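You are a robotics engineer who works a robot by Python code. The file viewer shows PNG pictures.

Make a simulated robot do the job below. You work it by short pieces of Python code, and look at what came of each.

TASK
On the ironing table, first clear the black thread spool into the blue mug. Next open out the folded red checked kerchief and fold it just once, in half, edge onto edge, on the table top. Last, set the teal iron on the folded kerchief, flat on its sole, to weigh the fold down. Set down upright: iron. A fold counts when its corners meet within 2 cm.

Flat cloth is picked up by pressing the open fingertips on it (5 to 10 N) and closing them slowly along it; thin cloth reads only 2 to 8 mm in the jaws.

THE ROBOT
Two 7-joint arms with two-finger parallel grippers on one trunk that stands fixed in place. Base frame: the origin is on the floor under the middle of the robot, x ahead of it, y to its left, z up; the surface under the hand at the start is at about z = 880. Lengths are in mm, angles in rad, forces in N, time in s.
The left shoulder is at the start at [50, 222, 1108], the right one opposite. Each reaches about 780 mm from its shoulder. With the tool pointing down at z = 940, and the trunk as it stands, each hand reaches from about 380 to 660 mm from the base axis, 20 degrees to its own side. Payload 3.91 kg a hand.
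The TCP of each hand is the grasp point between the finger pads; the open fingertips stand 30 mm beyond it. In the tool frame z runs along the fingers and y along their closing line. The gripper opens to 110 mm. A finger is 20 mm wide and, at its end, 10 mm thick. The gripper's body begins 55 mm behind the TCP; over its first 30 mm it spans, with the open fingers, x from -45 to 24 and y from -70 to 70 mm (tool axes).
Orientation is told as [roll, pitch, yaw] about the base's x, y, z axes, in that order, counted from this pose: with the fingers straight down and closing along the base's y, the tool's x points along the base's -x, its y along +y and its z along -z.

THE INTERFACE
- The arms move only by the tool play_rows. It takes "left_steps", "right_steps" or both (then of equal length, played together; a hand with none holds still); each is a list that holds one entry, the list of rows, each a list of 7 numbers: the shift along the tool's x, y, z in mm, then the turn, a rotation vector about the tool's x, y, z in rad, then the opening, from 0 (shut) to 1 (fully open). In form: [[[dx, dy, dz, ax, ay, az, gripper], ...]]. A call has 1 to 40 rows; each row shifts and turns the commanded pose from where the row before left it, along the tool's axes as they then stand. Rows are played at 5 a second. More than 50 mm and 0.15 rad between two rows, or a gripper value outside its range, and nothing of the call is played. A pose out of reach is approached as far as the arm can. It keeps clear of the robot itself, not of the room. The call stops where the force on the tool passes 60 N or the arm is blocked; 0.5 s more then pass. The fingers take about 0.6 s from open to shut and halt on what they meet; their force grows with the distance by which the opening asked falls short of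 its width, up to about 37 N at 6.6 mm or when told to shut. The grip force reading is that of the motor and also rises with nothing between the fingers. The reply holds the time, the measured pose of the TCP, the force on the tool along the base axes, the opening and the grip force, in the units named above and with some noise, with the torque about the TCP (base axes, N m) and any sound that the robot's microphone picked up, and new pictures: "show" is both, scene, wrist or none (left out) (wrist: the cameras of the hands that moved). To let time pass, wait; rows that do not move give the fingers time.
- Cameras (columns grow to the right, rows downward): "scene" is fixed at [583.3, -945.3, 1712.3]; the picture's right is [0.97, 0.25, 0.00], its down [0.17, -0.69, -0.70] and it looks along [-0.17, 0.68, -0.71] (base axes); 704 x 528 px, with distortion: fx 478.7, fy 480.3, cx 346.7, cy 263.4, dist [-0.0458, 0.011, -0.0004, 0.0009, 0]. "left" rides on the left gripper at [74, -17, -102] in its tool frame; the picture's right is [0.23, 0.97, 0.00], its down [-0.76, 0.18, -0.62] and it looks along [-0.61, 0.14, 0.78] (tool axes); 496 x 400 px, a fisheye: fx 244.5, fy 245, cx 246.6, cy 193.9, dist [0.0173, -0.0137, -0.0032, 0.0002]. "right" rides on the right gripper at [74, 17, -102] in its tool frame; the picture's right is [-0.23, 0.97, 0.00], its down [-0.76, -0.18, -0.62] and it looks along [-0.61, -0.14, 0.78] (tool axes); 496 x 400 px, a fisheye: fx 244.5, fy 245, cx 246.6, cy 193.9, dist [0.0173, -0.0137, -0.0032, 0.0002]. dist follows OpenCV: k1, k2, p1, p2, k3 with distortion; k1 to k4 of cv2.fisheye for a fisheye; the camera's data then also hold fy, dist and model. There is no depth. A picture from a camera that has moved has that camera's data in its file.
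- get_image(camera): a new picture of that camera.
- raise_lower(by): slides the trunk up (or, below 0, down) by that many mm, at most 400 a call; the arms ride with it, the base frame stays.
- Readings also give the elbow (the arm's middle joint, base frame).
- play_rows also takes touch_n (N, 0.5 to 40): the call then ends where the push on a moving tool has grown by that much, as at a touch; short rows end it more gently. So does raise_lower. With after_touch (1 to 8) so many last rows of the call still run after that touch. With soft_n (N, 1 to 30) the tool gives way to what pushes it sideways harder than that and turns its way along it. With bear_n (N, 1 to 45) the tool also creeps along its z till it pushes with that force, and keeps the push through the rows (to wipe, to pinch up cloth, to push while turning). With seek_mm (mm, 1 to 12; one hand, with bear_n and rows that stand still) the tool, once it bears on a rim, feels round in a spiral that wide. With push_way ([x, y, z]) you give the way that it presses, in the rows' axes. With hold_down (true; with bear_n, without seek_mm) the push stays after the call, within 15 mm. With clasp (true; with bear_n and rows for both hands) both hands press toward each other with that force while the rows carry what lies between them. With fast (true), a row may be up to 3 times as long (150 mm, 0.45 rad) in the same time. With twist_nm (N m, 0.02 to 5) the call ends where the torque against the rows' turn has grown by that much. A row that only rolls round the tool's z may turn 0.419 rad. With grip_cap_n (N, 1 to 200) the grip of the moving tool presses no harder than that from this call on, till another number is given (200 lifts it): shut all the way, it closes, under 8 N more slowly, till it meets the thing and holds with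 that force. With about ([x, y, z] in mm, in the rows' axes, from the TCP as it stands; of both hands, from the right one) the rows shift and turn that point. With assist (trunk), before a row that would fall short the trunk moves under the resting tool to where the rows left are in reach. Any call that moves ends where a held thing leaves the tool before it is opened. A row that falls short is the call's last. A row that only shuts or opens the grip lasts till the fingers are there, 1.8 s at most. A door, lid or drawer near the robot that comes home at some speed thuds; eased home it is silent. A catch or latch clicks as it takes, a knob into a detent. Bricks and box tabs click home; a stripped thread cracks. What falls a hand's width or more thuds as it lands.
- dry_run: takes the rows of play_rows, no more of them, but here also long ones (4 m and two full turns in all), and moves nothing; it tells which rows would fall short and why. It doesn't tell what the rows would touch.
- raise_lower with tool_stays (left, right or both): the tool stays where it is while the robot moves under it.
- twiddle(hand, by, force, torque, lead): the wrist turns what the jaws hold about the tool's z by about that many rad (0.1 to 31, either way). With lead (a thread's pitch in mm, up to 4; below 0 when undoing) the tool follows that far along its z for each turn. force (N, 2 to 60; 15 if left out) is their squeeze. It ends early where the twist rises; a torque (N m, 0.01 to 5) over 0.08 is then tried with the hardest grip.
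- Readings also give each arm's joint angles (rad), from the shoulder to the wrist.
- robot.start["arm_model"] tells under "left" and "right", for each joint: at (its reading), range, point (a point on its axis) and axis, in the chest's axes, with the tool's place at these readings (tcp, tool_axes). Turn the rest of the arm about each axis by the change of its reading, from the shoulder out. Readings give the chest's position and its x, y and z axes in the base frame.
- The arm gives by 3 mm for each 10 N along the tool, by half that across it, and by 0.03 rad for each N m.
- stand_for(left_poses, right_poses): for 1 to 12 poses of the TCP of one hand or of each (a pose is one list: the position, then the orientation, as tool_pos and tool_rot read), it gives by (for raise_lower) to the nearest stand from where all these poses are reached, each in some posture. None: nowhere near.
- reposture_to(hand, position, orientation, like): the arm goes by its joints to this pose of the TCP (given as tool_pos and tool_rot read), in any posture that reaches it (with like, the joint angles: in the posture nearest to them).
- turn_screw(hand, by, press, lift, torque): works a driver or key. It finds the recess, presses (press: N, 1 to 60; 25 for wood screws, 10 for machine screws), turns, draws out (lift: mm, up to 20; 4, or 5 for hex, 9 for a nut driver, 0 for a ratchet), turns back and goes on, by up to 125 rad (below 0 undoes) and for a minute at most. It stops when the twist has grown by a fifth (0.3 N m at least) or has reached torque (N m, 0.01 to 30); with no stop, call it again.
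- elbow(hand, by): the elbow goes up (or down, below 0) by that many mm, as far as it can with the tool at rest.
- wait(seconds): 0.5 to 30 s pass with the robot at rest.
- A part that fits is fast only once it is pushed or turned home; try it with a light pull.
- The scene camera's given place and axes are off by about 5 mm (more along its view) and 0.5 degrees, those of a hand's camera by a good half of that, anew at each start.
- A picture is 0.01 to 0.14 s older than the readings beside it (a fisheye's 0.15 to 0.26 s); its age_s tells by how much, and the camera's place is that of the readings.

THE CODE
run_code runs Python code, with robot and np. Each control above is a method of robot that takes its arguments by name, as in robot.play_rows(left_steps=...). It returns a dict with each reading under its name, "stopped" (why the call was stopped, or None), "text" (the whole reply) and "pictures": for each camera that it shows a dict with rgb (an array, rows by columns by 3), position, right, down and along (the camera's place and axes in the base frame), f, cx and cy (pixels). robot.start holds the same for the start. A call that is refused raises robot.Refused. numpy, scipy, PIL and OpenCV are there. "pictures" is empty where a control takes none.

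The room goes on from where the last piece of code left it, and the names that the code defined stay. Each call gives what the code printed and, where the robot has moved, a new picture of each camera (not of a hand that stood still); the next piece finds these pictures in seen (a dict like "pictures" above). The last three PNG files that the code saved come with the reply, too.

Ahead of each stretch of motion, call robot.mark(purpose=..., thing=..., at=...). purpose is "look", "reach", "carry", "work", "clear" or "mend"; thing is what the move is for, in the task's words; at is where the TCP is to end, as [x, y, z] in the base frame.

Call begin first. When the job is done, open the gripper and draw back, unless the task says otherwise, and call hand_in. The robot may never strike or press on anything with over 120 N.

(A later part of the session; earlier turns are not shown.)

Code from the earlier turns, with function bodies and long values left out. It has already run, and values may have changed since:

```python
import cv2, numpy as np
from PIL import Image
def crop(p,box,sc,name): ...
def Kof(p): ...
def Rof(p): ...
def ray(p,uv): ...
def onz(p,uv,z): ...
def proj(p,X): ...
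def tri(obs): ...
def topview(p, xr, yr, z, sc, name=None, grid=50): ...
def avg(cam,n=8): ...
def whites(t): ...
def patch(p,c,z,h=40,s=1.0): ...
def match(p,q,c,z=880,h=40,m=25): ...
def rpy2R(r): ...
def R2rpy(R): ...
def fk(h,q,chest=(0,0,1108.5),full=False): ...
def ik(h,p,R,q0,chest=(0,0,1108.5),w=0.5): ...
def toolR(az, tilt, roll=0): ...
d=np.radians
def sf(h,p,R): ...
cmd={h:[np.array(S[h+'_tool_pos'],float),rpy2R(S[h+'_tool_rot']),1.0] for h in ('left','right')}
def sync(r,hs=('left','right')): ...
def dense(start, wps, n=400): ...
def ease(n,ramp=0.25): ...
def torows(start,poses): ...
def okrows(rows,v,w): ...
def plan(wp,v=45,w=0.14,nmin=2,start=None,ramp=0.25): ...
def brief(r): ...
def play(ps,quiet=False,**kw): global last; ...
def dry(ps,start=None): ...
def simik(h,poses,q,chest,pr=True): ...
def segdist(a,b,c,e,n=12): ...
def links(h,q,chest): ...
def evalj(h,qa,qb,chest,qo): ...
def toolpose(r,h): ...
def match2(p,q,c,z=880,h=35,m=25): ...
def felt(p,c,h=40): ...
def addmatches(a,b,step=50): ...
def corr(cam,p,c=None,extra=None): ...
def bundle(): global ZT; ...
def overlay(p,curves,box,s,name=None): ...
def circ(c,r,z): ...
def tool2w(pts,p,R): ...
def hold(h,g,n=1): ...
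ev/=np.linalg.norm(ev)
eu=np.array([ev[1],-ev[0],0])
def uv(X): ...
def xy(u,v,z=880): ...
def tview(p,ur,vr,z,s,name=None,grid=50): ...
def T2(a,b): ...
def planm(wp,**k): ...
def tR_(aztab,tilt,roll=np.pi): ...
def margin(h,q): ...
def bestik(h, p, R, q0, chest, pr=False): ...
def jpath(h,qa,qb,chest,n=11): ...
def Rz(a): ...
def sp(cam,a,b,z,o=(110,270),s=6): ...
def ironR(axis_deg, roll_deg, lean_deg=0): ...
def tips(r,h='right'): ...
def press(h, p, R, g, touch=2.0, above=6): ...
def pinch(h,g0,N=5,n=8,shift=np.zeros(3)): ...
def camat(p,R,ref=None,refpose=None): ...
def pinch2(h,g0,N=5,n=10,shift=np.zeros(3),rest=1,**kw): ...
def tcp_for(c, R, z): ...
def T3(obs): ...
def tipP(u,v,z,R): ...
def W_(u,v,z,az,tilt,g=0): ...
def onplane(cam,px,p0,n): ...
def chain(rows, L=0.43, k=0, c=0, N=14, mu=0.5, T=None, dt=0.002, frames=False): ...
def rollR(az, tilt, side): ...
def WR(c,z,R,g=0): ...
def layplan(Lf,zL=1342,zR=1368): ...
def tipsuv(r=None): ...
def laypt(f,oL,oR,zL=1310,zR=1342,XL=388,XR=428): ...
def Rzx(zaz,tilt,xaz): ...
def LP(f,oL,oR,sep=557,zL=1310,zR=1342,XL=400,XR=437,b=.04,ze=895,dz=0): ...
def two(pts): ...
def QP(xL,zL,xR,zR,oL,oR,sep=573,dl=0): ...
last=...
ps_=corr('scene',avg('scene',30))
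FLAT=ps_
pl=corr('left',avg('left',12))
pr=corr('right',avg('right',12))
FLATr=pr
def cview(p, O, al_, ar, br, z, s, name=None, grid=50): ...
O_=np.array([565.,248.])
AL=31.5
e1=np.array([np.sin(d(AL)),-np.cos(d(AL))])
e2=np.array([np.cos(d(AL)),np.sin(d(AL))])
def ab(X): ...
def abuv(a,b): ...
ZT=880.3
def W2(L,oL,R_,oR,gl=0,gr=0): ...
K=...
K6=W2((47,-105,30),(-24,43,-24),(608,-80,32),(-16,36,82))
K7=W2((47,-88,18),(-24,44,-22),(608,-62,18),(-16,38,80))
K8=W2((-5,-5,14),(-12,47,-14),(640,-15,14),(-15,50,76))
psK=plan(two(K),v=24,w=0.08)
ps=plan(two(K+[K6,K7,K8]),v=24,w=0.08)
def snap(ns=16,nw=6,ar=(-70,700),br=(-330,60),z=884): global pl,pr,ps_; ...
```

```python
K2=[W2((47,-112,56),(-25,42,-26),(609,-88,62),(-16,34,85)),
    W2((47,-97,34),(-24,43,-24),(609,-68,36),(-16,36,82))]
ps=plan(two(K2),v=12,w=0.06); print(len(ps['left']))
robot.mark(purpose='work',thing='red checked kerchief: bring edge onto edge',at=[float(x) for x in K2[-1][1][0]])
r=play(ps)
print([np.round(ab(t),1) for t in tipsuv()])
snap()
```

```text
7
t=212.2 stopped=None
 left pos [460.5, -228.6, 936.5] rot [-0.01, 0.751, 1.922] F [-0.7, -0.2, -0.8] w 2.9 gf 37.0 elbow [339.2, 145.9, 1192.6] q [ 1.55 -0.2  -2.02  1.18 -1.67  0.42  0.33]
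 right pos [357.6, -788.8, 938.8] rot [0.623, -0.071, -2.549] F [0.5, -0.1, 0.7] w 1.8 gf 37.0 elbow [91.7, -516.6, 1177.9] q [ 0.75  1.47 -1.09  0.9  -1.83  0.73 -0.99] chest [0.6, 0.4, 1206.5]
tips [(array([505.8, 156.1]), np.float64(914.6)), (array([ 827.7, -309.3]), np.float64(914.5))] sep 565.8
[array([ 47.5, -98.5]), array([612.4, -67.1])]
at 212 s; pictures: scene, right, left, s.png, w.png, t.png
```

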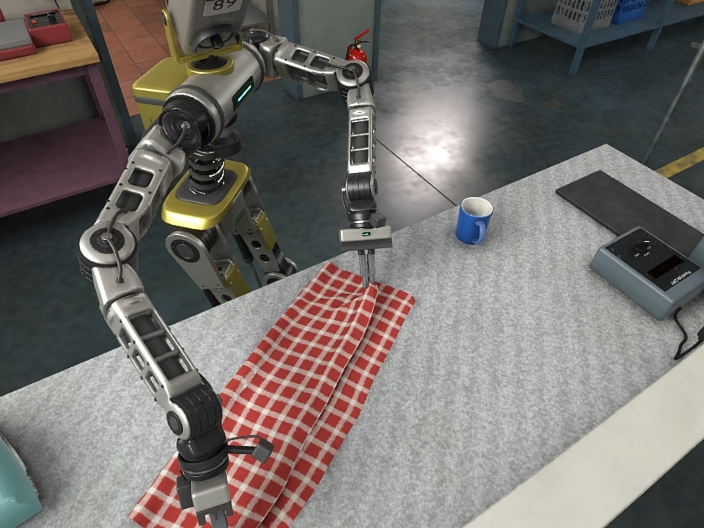

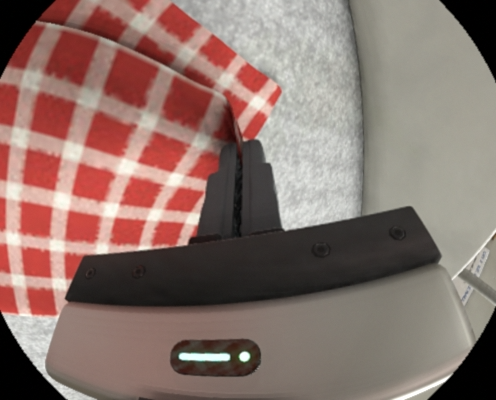

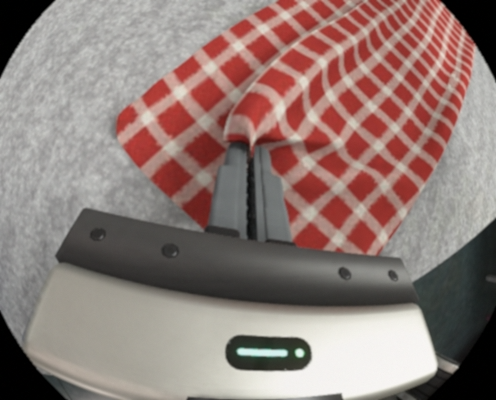

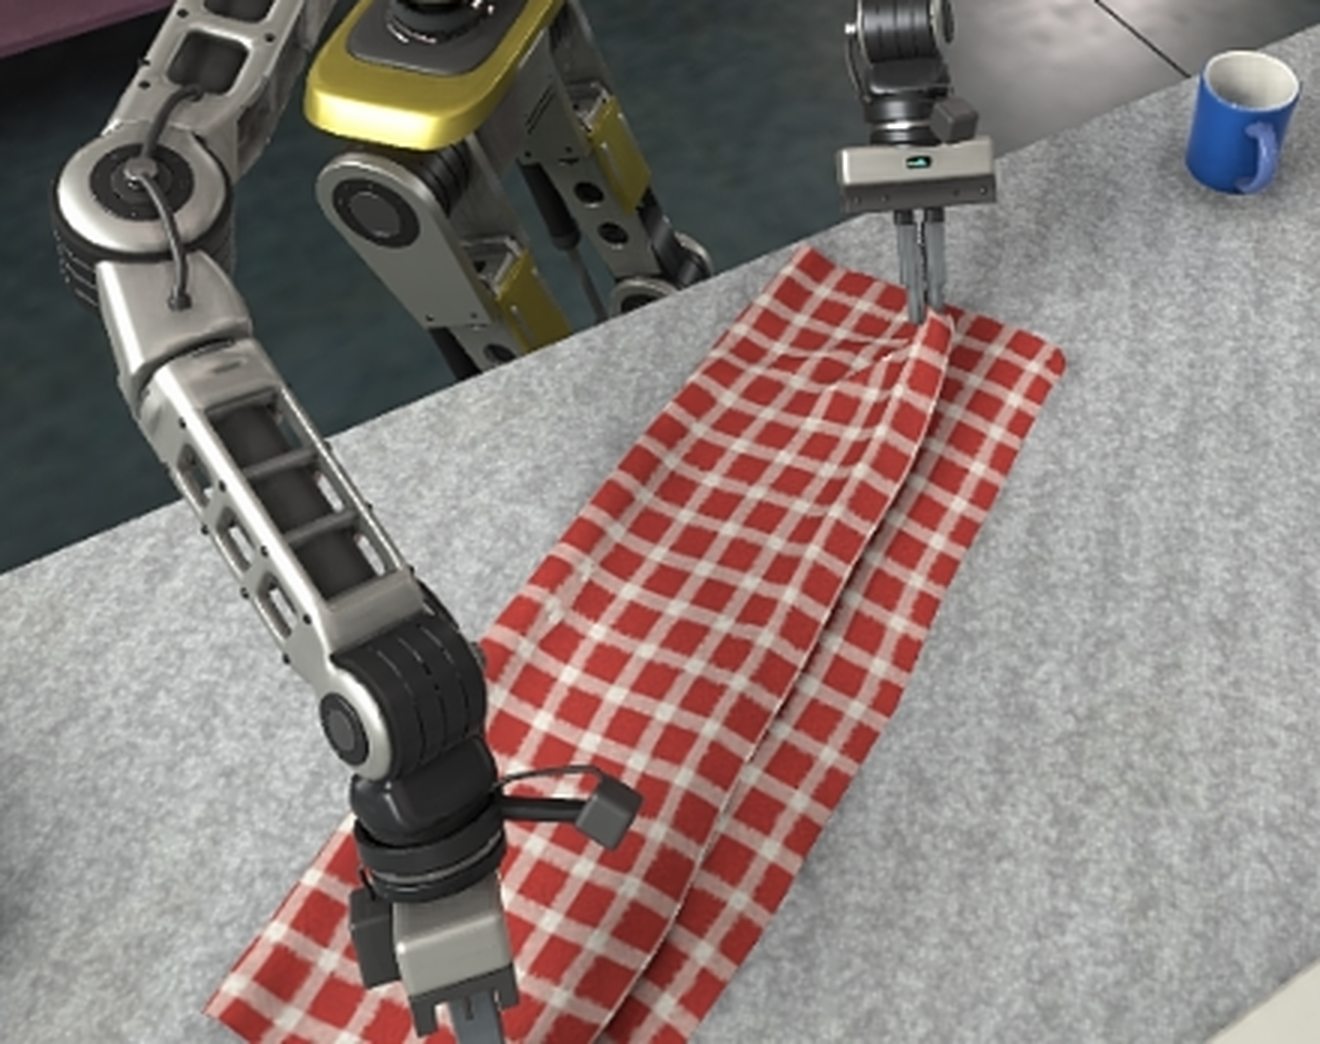

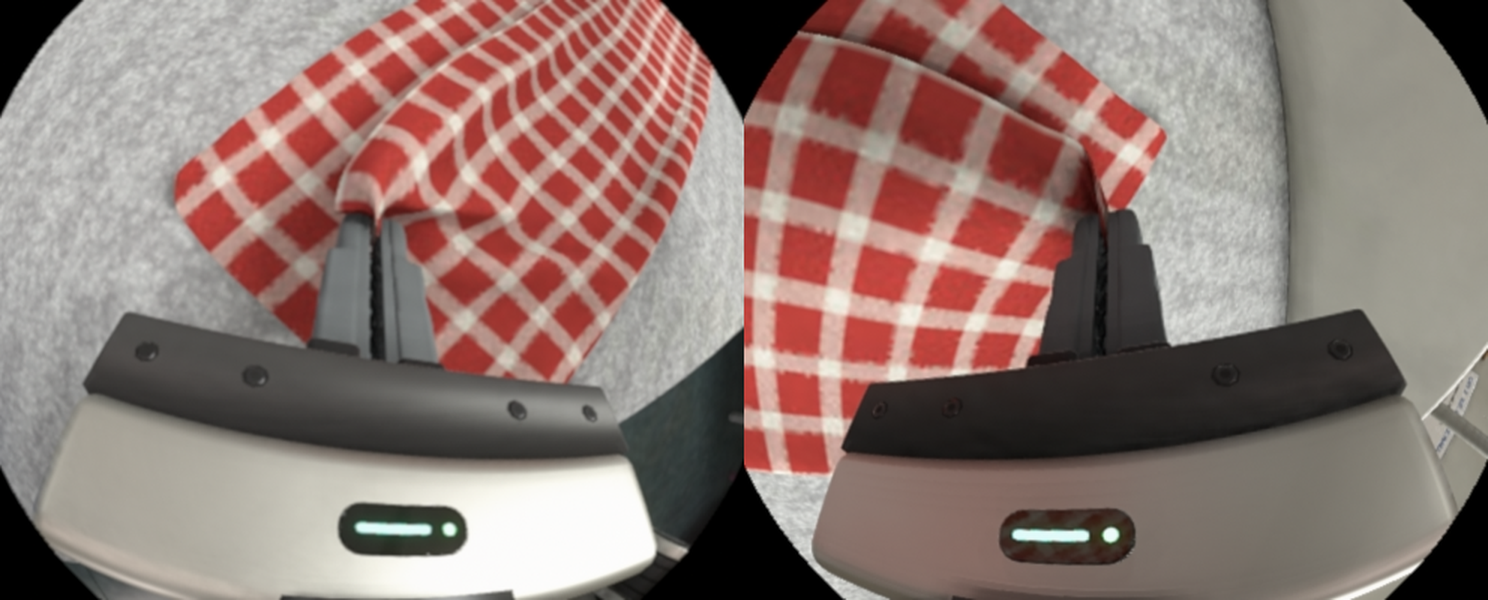

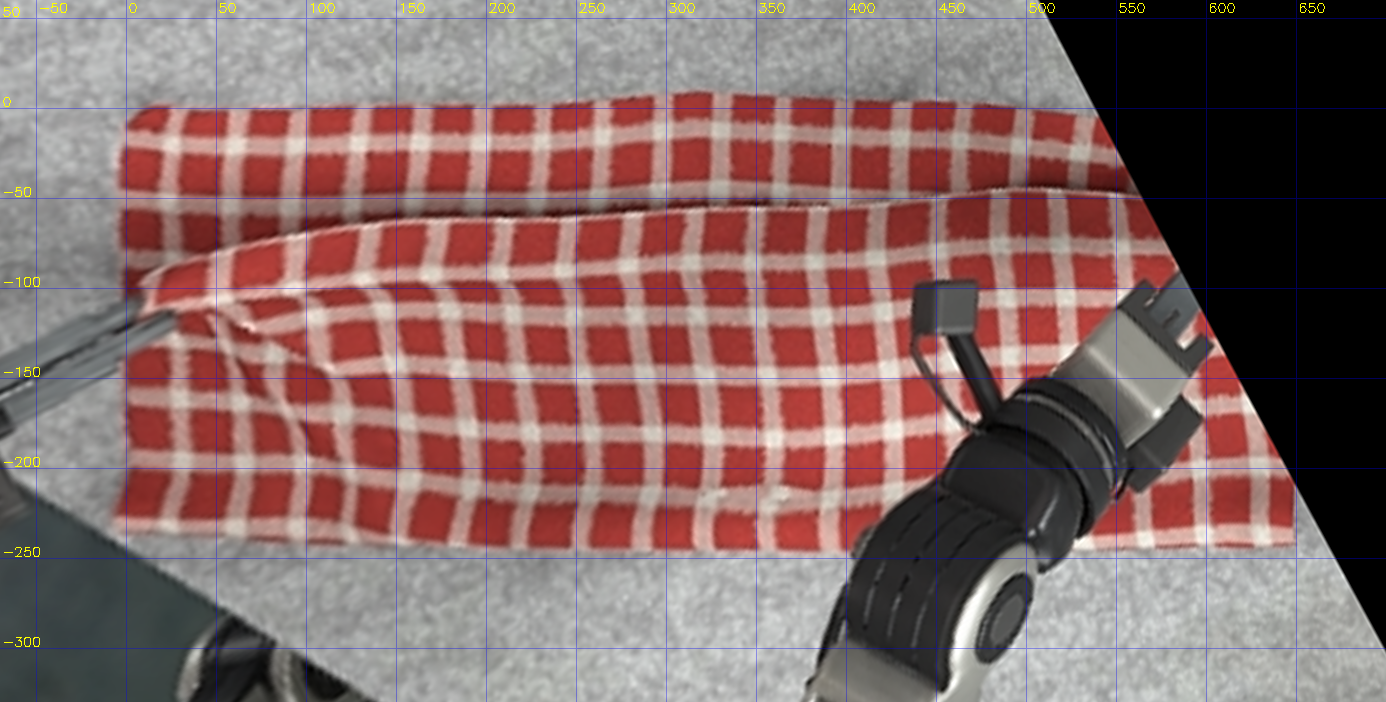

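```python
K3=[W2((45,-82,43),(-22,44,-23),(611,-53,44),(-16,37,81)),
    W2((44,-68,38),(-21,44,-22),(611,-41,39),(-16,39,80)),
    W2((44,-65,22),(-21,44,-22),(611,-38,22),(-16,40,80))]
ps=plan(two(K3),v=9,w=0.06); print(len(ps['left']))
r=dry(ps)
if 'every row' in r['text']:
    robot.mark(purpose='work',thing='red checked kerchief: lay edge onto edge',at=[float(x) for x in K3[-1][1][0]])
    r=play(ps)
    print([np.round(ab(t),1) for t in tipsuv()])
    snap()
```

```text
8
8 rows: every row is in reach
t=214.3 stopped=None
 left pos [490.9, -233.9, 924.4] rot [-0.032, 0.767, 1.948] F [-0.1, -0.4, -0.9] w 2.9 gf 37.1 elbow [331.9, 132.4, 1168.3] q [ 1.46 -0.24 -2.    1.   -1.6   0.42  0.18]
 right pos [385.0, -794.0, 924.4] rot [0.696, -0.06, -2.578] F [0.7, 0.2, 0.0] w 1.8 gf 37.0 elbow [118.6, -509.9, 1153.6] q [ 0.79  1.34 -1.07  0.76 -1.95  0.67 -0.95] chest [0.6, 0.4, 1206.5]
tips [(array([531.8, 174.8]), np.float64(902.8)), (array([ 852.4, -294.1]), np.float64(901.4))] sep 568.0
[array([ 45.1, -66.5]), array([612.3, -38.2])]
at 215 s; pictures: scene, right, left, s.png, w.png, t.png
```

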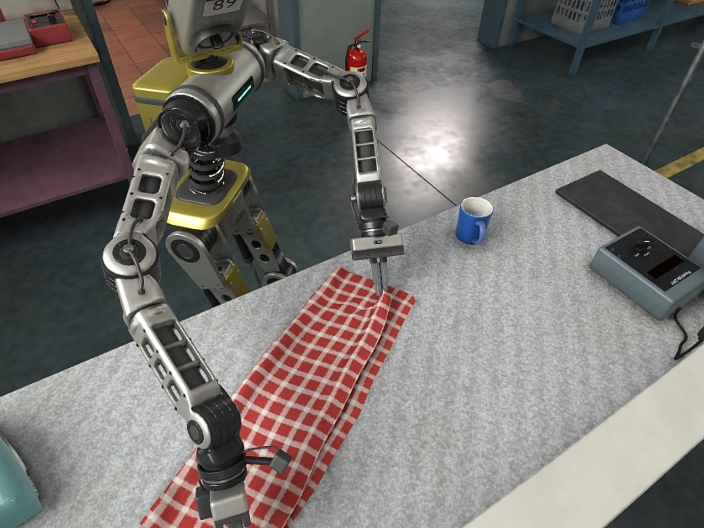

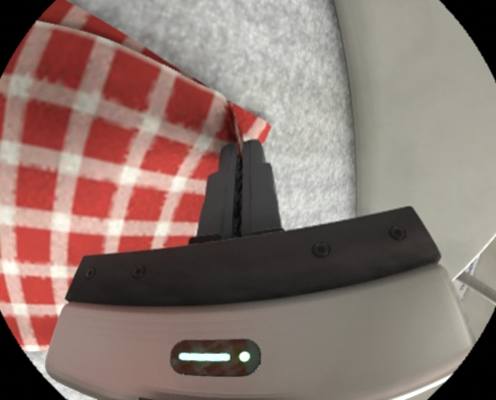

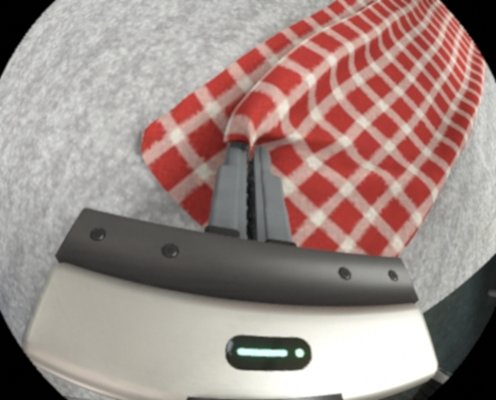

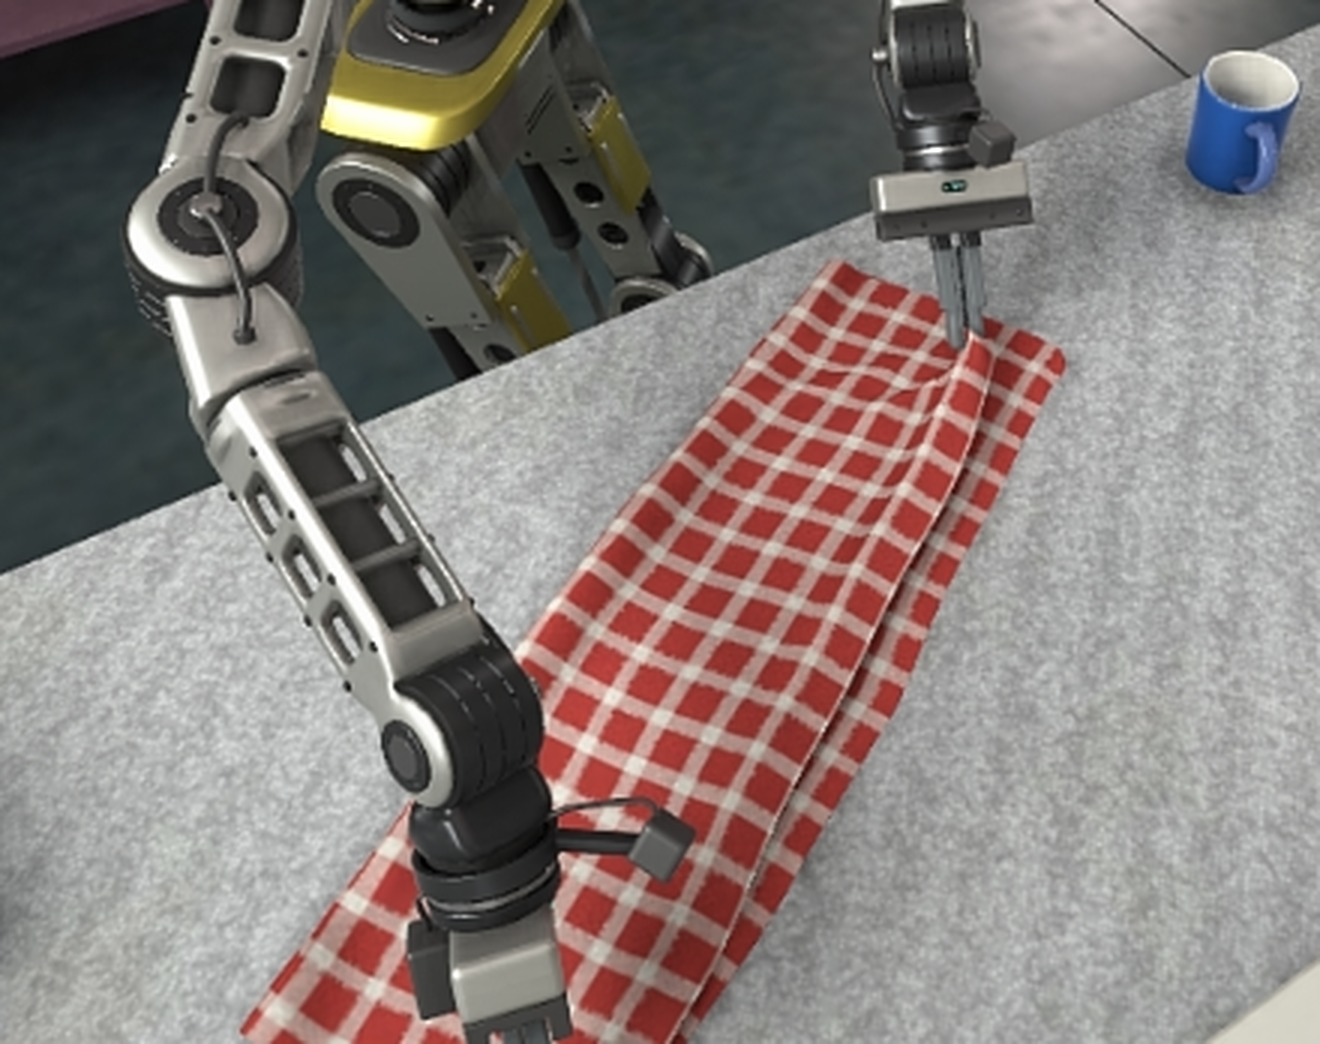

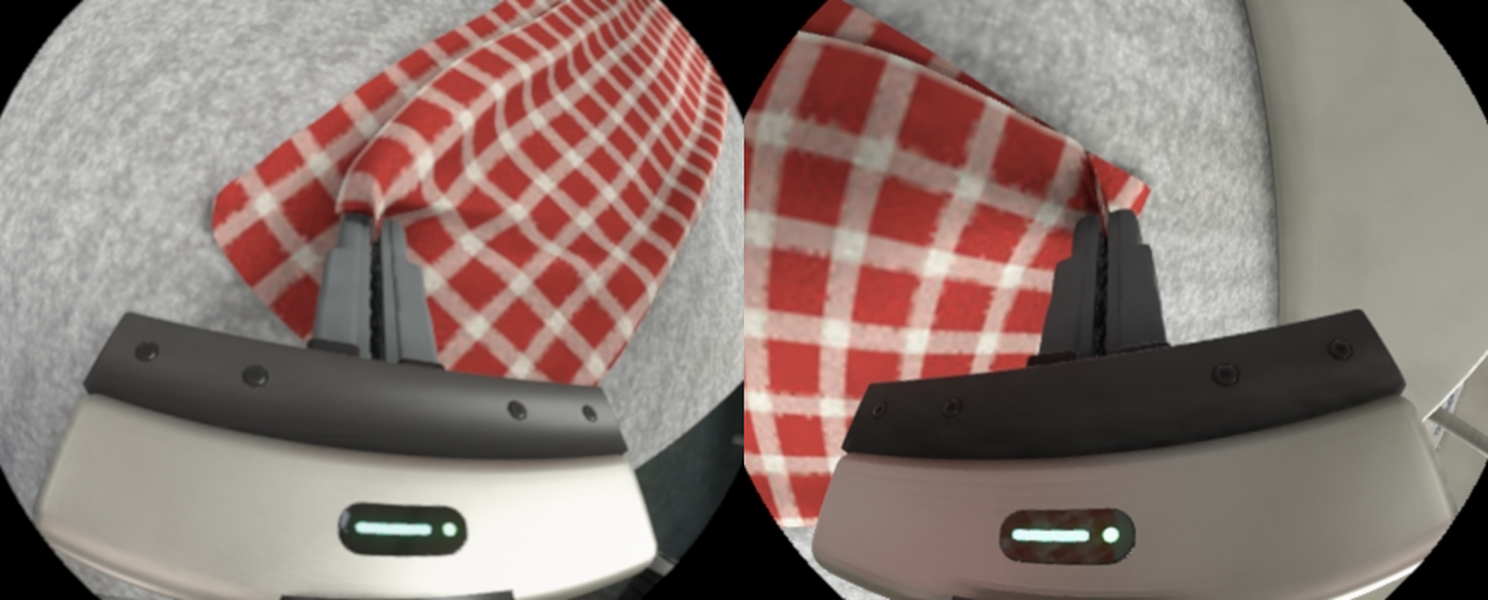

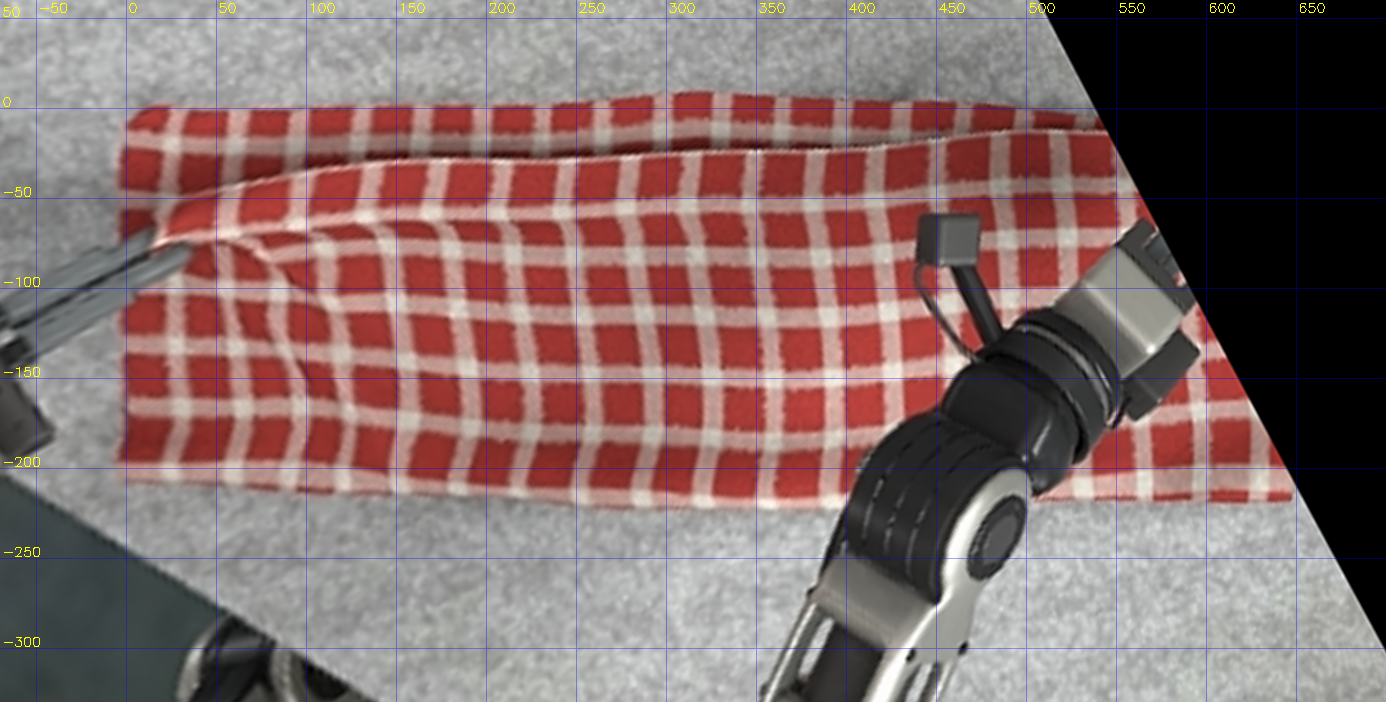

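```python
K4=[W2((41,-61,16),(-21,44,-22),(612,-38,16),(-16,40,80))]
ps=plan(two(K4),v=4,w=0.06,nmin=3)
def outy(h,R,az):
    y=R[:,1]; return y*np.sign(y@xy(np.cos(d(az)),np.sin(d(az)),0))
for h,az,g_ in (('left',68,0.25),('right',-12,0.2)):
    p,R,_=ps[h][-1]; y=outy(h,R,az)
    ps[h]+=[(p,R,0)]+[(p+y*(55*g_-1)*k,R,g_*k) for k in (0.33,0.66,1,1,1)]
r=dry(ps)
if 'every row' in r['text']:
    robot.mark(purpose='work',thing='red checked kerchief: set the corners down and let go',at=[float(x) for x in ps['right'][-1][0]])
    r=play(ps)
    print([np.round(ab(t),1) for t in tipsuv()])
    snap()
```

```text
9 rows: every row is in reach
t=216.6 stopped=None
 left pos [506.2, -226.5, 919.9] rot [-0.029, 0.767, 1.949] F [0.2, -0.1, 0.0] w 27.7 gf 0.1 elbow [329.7, 134.0, 1157.5] q [ 1.42 -0.23 -1.95  0.93 -1.52  0.44  0.02]
 right pos [387.5, -801.7, 923.4] rot [0.695, -0.056, -2.577] F [-0.3, 0.5, -0.6] w 21.8 gf 0.0 elbow [127.5, -504.4, 1149.3] q [ 0.82  1.3  -1.05  0.67 -1.92  0.67 -1.03] chest [0.5, 0.4, 1206.5]
tips [(array([537.4, 190.8]), np.float64(898.3)), (array([ 859.6, -297.6]), np.float64(900.4))] sep 585.1
[array([ 34.4, -53.4]), array([619.1, -33.9])]
at 217 s; pictures: scene, right, left, s.png, w.png, t.png
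```

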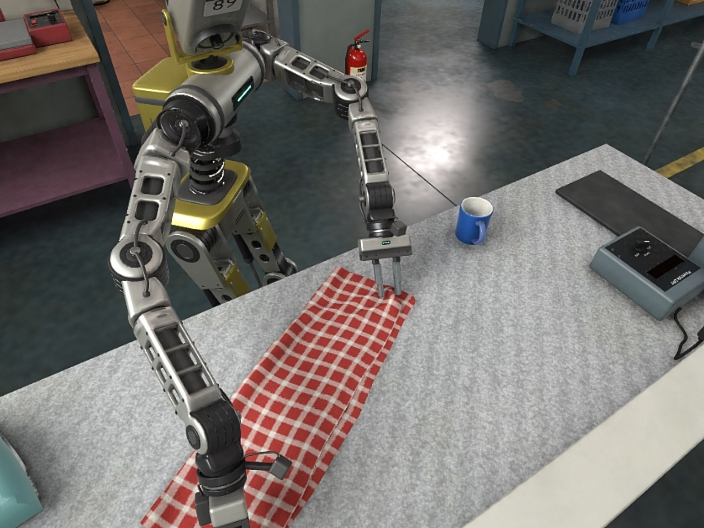

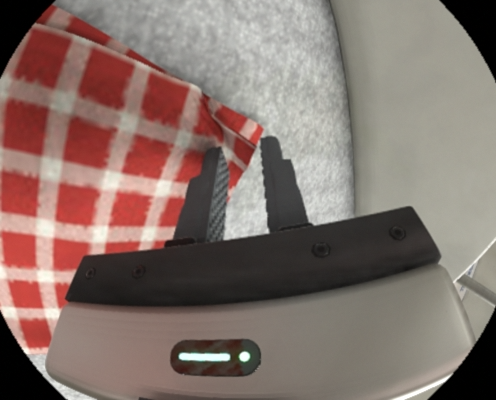

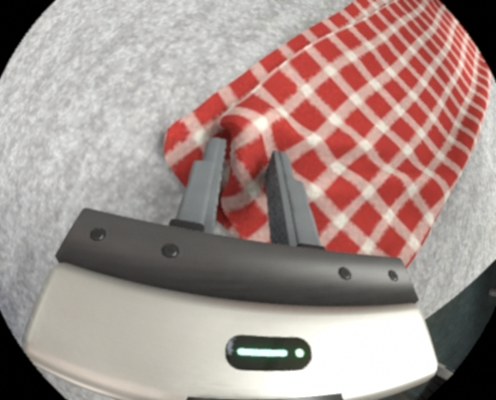

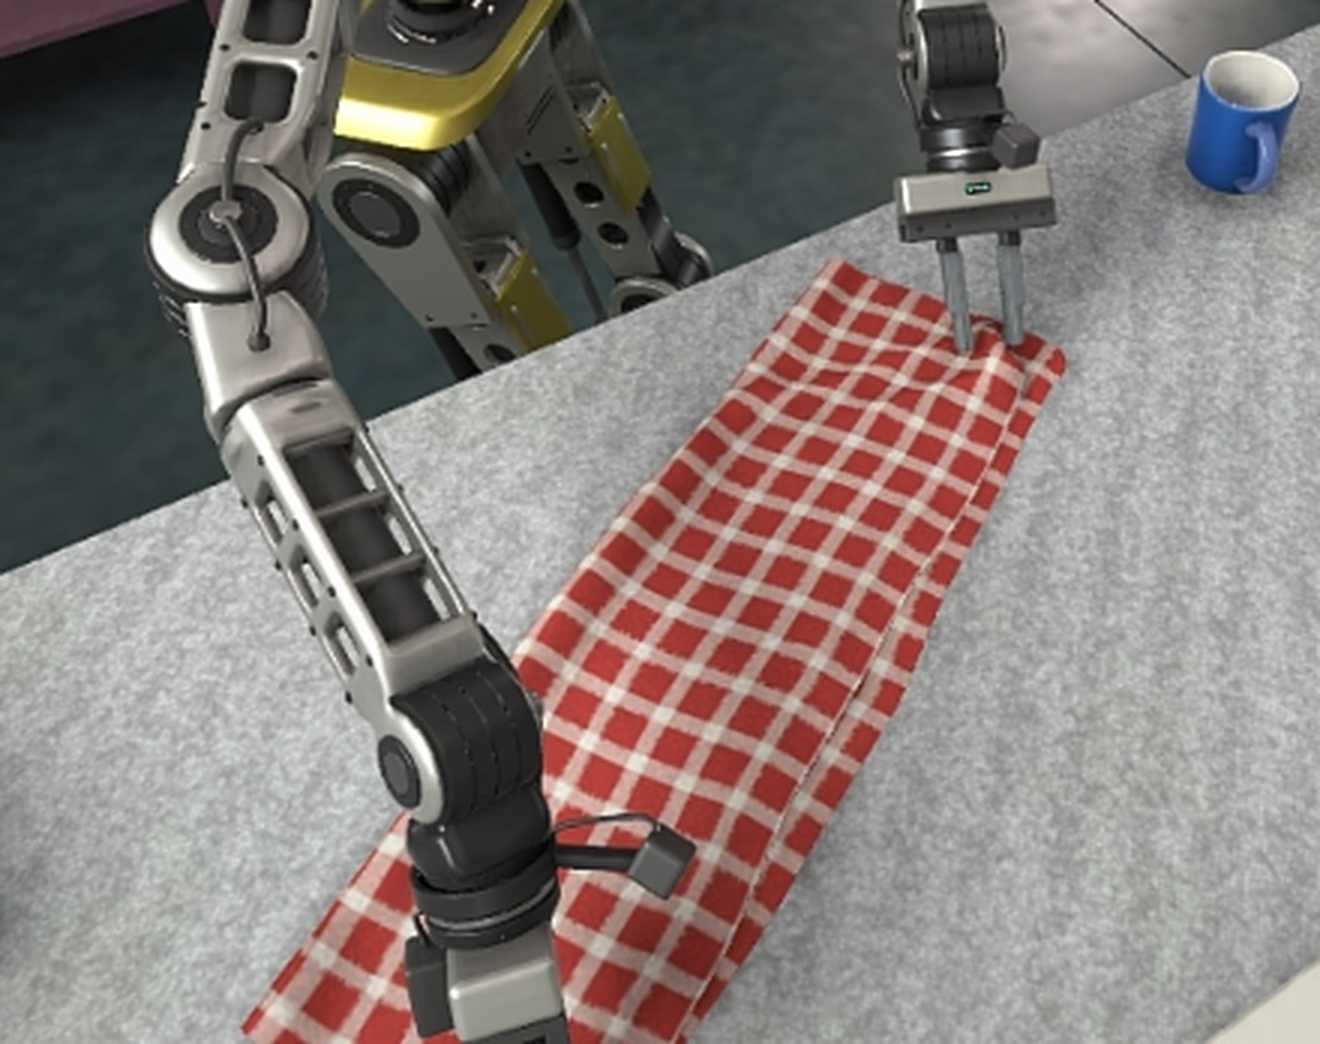

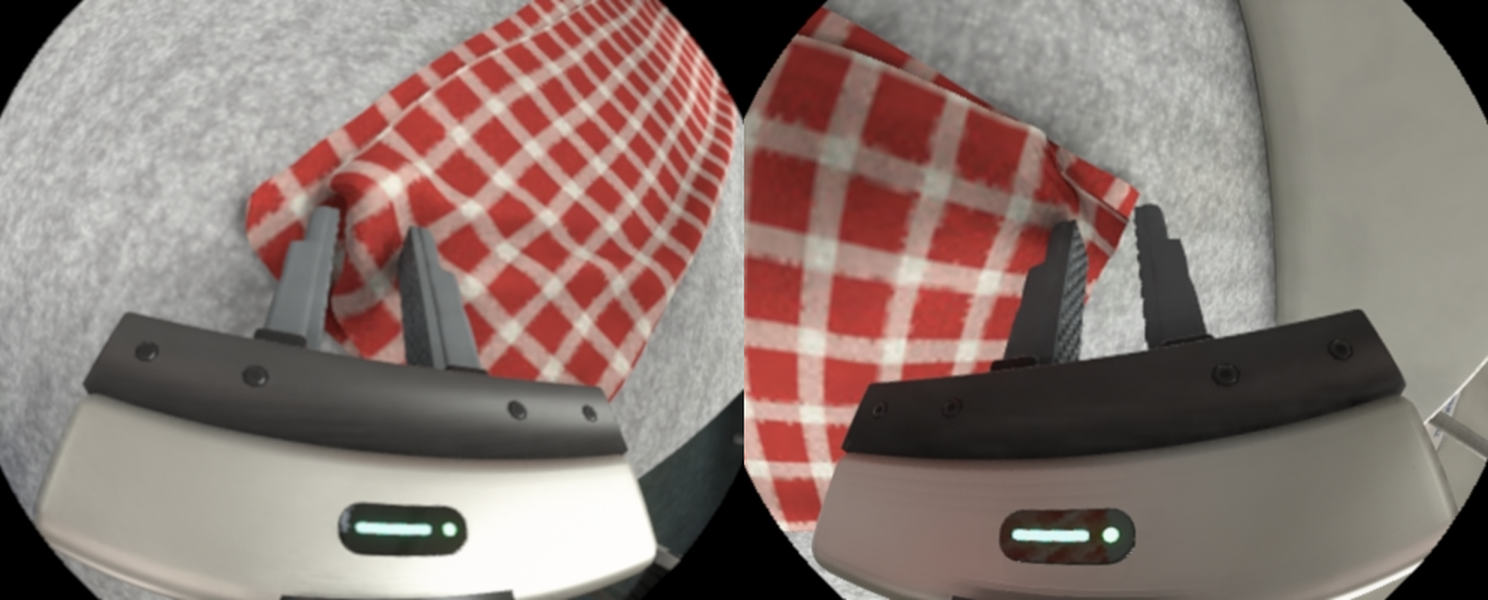

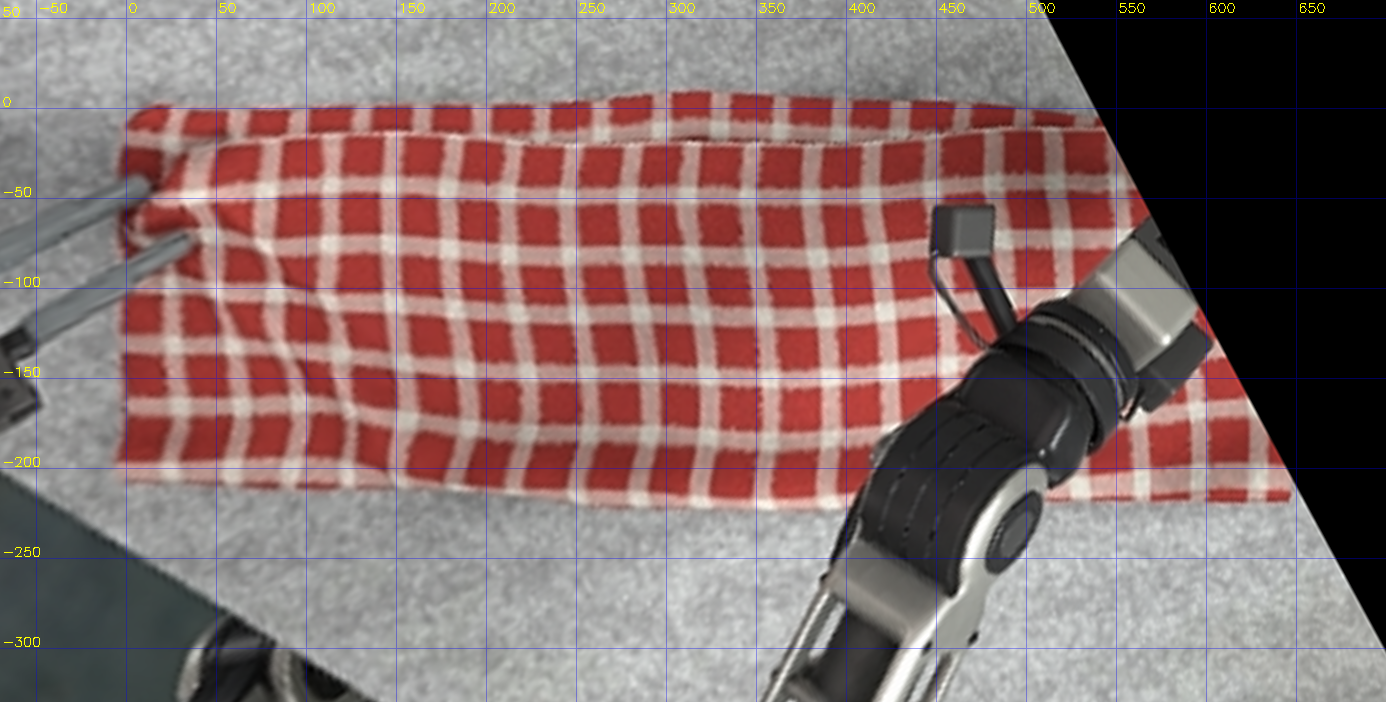

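```python
ps_=corr('scene',avg('scene',30)); pl=corr('left',avg('left',16)); pr=corr('right',avg('right',16)); REL=(ps_,pl,pr)
crop(ps_,(360,268,430,328),14,'s.png')
crop(pl,(150,85,310,255),6,'w.png')
crop(pr,(160,60,300,210),7,'t.png')
```

```text
at 217 s; pictures: s.png, w.png, t.png
```

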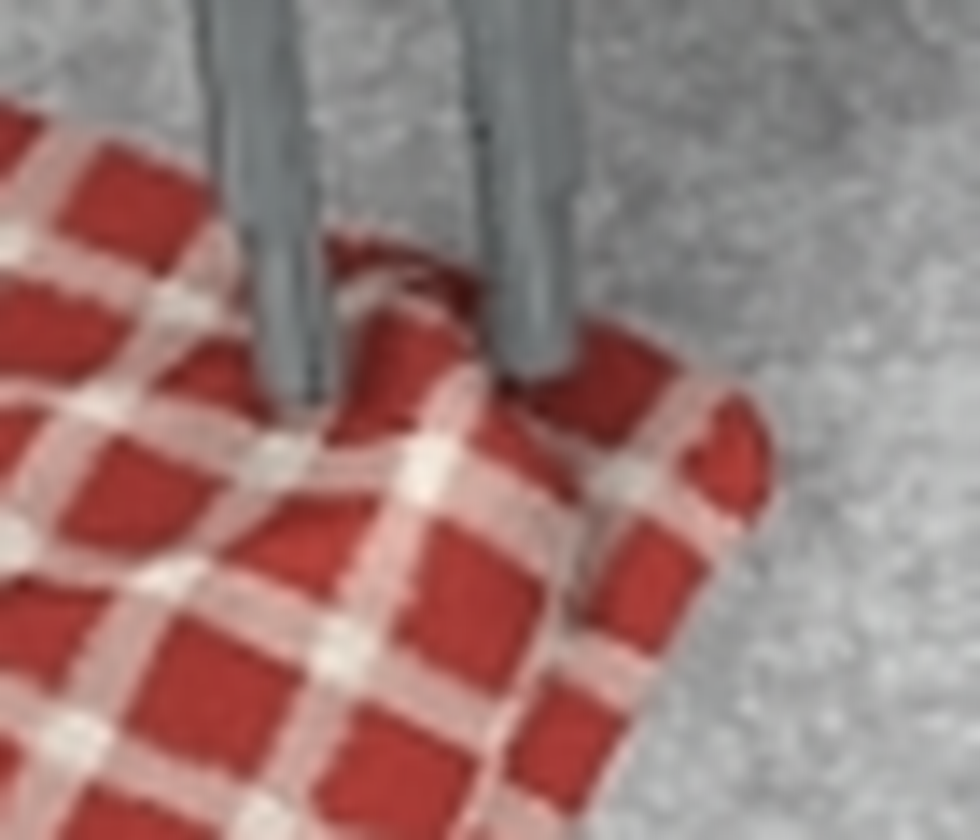

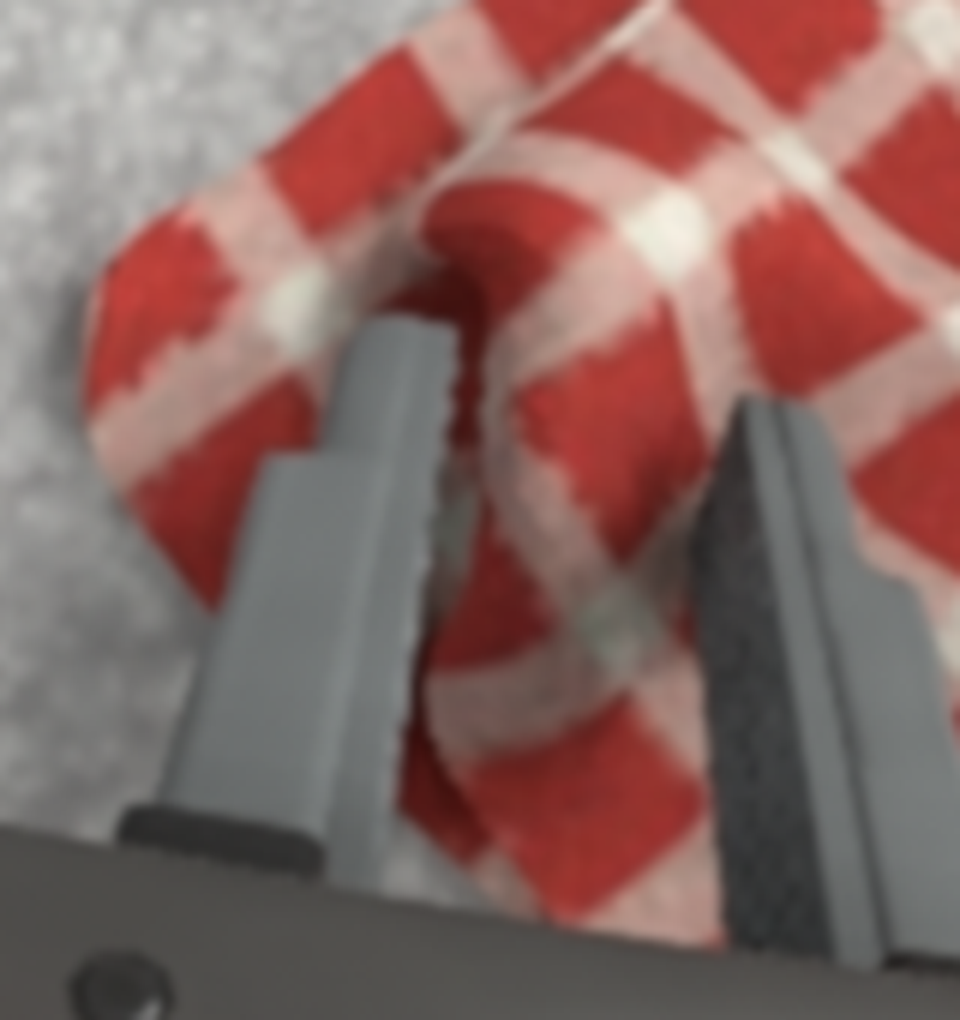

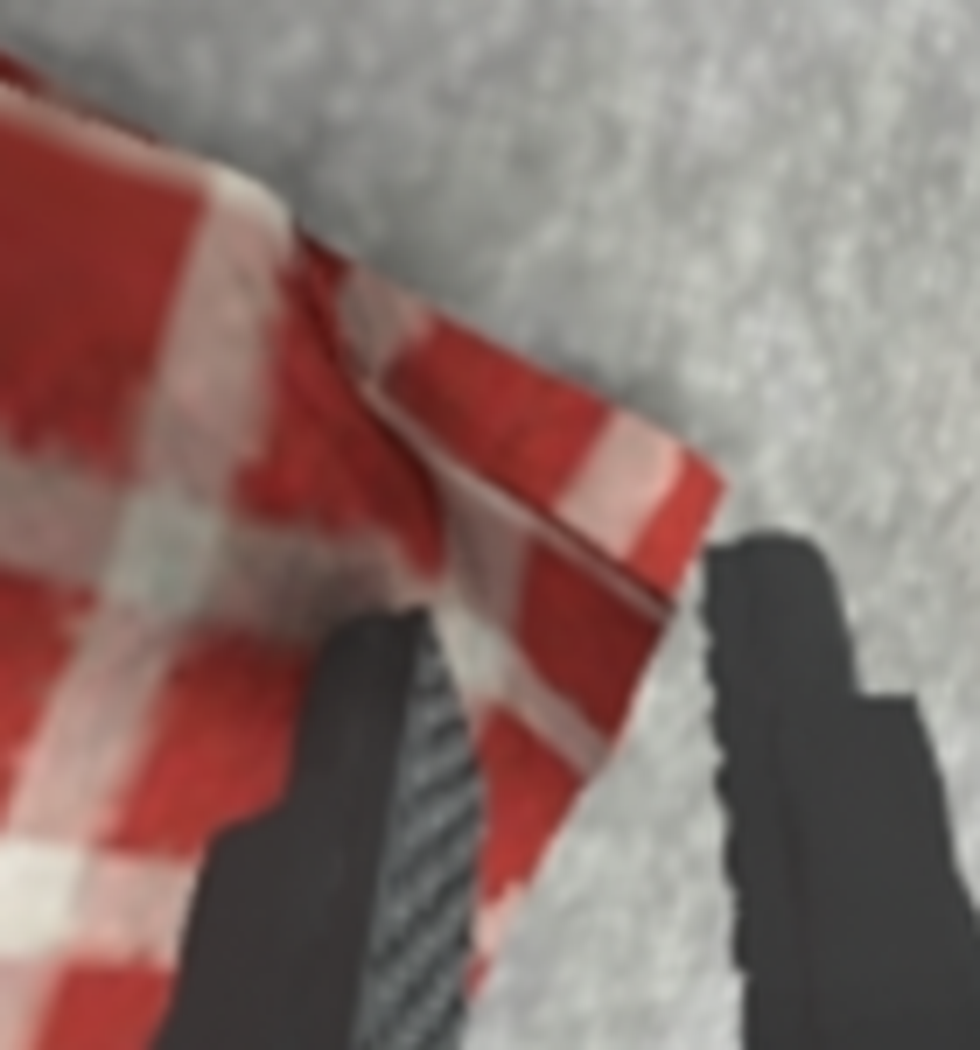

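```python
def S_(x,y): return (x/14+360-.5,y/14+268-.5)
def L_(x,y): return (x/6+150-.5,y/6+85-.5)
pts={'T13S2':((432,468),(665,232)),'T13S1':((465,378),(505,400)),'T12edge':((400,280),(432,700)),'T12S1':((335,310),(615,630)),'T13S3':((340,650),(795,160)),'hemS2':((565,545),(490,150)),
     'low T1S1':((625,485),(298,305)),'low edgeT1':((715,375),(105,455)),'low edgeS1':((735,545),(225,190))}
for k,(s1,l1) in pts.items():
    X,res=tri([(ps_,S_(*s1)),(pl,L_(*l1))]); print(k,np.round(ab(X),1),'h %.1f'%(X[2]-ZT),np.round(res,1))
def P3(a,b,h): return xy(*abuv(a,b),ZT+h)
print('low T2S1 ->',(proj(pl,P3(24,-54,3))+.5-[150,85])*6)
print('low edge T3 ->',(proj(pl,P3(-3,-86,3))+.5-[150,85])*6)
p,R=toolpose(last,'left')
for y in (-13.85-5,13.85+5):
    for x in (-10,10):
        X=p+R@[x,y,30]; print(x,y,np.round(ab(X),1),round(X[2]-ZT,1))
print('cam',ab(pl['position']),pl['position'][2]-ZT)
```

```text
T13S2 [ 53.6 -42.6] h 24.3 [0.2 0.2]
T13S1 [ 30.2 -45.4] h 20.0 [1.5 1.5]
T12edge [  5.1 -64.5] h 7.9 [3.6 3.6]
T12S1 [ 22.9 -70.7] h 15.1 [1.8 1.8]
T13S3 [ 80.2 -44.4] h 7.1 [1. 1.]
hemS2 [ 50.  -20.8] h 13.8 [0. 0.]
low T1S1 [ 24.6 -18.5] h 2.9 [1.4 1.4]
low edgeT1 [ -3.7 -15.3] h 2.3 [0.4 0.4]
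low edgeS1 [27.5  0.3] h 1.4 [0. 0.]
low T2S1 -> [516.3983104  534.90290096]
low edge T3 -> [540.25454153 907.76165151]
-10 -18.85 [ 17.3 -42.4] 11.5
10 -18.85 [ 29.1 -34.1] 25.3
-10 18.85 [ 39.6 -72.8] 10.7
10 18.85 [ 51.4 -64.5] 24.6
cam [ -6.16442087 -63.30183398] 165.87502355844117
at 217 s; pictures: none, as the robot has not moved
```

```python
sync(last); 
p,R,_=cmd['right']; cmd['right'][2]=0.2; cmd['left'][2]=0.25
tgt=p+np.array([0,0,70.])-xy(np.cos(d(-16)),np.sin(d(-16)),0)*12
ps=plan({'right':[(p+[0,0,25]-R[:,2]*4,R,0.2),(tgt,R,0.3)]},v=20)
r=dry(ps)
if 'every row' in r['text']:
    robot.mark(purpose='clear',thing='red checked kerchief',at=[float(x) for x in tgt])
    r=play(ps)
    pr2=corr('right',avg('right',16))
    crop(pr2,(130,100,290,260),6,'t.png')
    print(proj(pr2,P3(643,-10,3)))
```

```text
5 rows: every row is in reach
t=218.3 stopped=None
 left pos [506.0, -226.6, 919.8] rot [-0.029, 0.767, 1.948] F [0.0, 0.3, -0.6] w 27.7 gf 0.0 elbow [329.7, 134.0, 1157.5] q [ 1.42 -0.23 -1.95  0.93 -1.52  0.44  0.02]
 right pos [383.3, -791.0, 993.9] rot [0.696, -0.059, -2.578] F [-0.3, 0.0, -0.7] w 32.7 gf 0.2 elbow [94.5, -515.5, 1181.7] q [ 0.87  1.46 -1.03  0.93 -1.98  0.83 -0.94] chest [0.6, 0.4, 1206.5]
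[221.23463535 107.77673061]
at 218 s; pictures: scene, right, t.png
```

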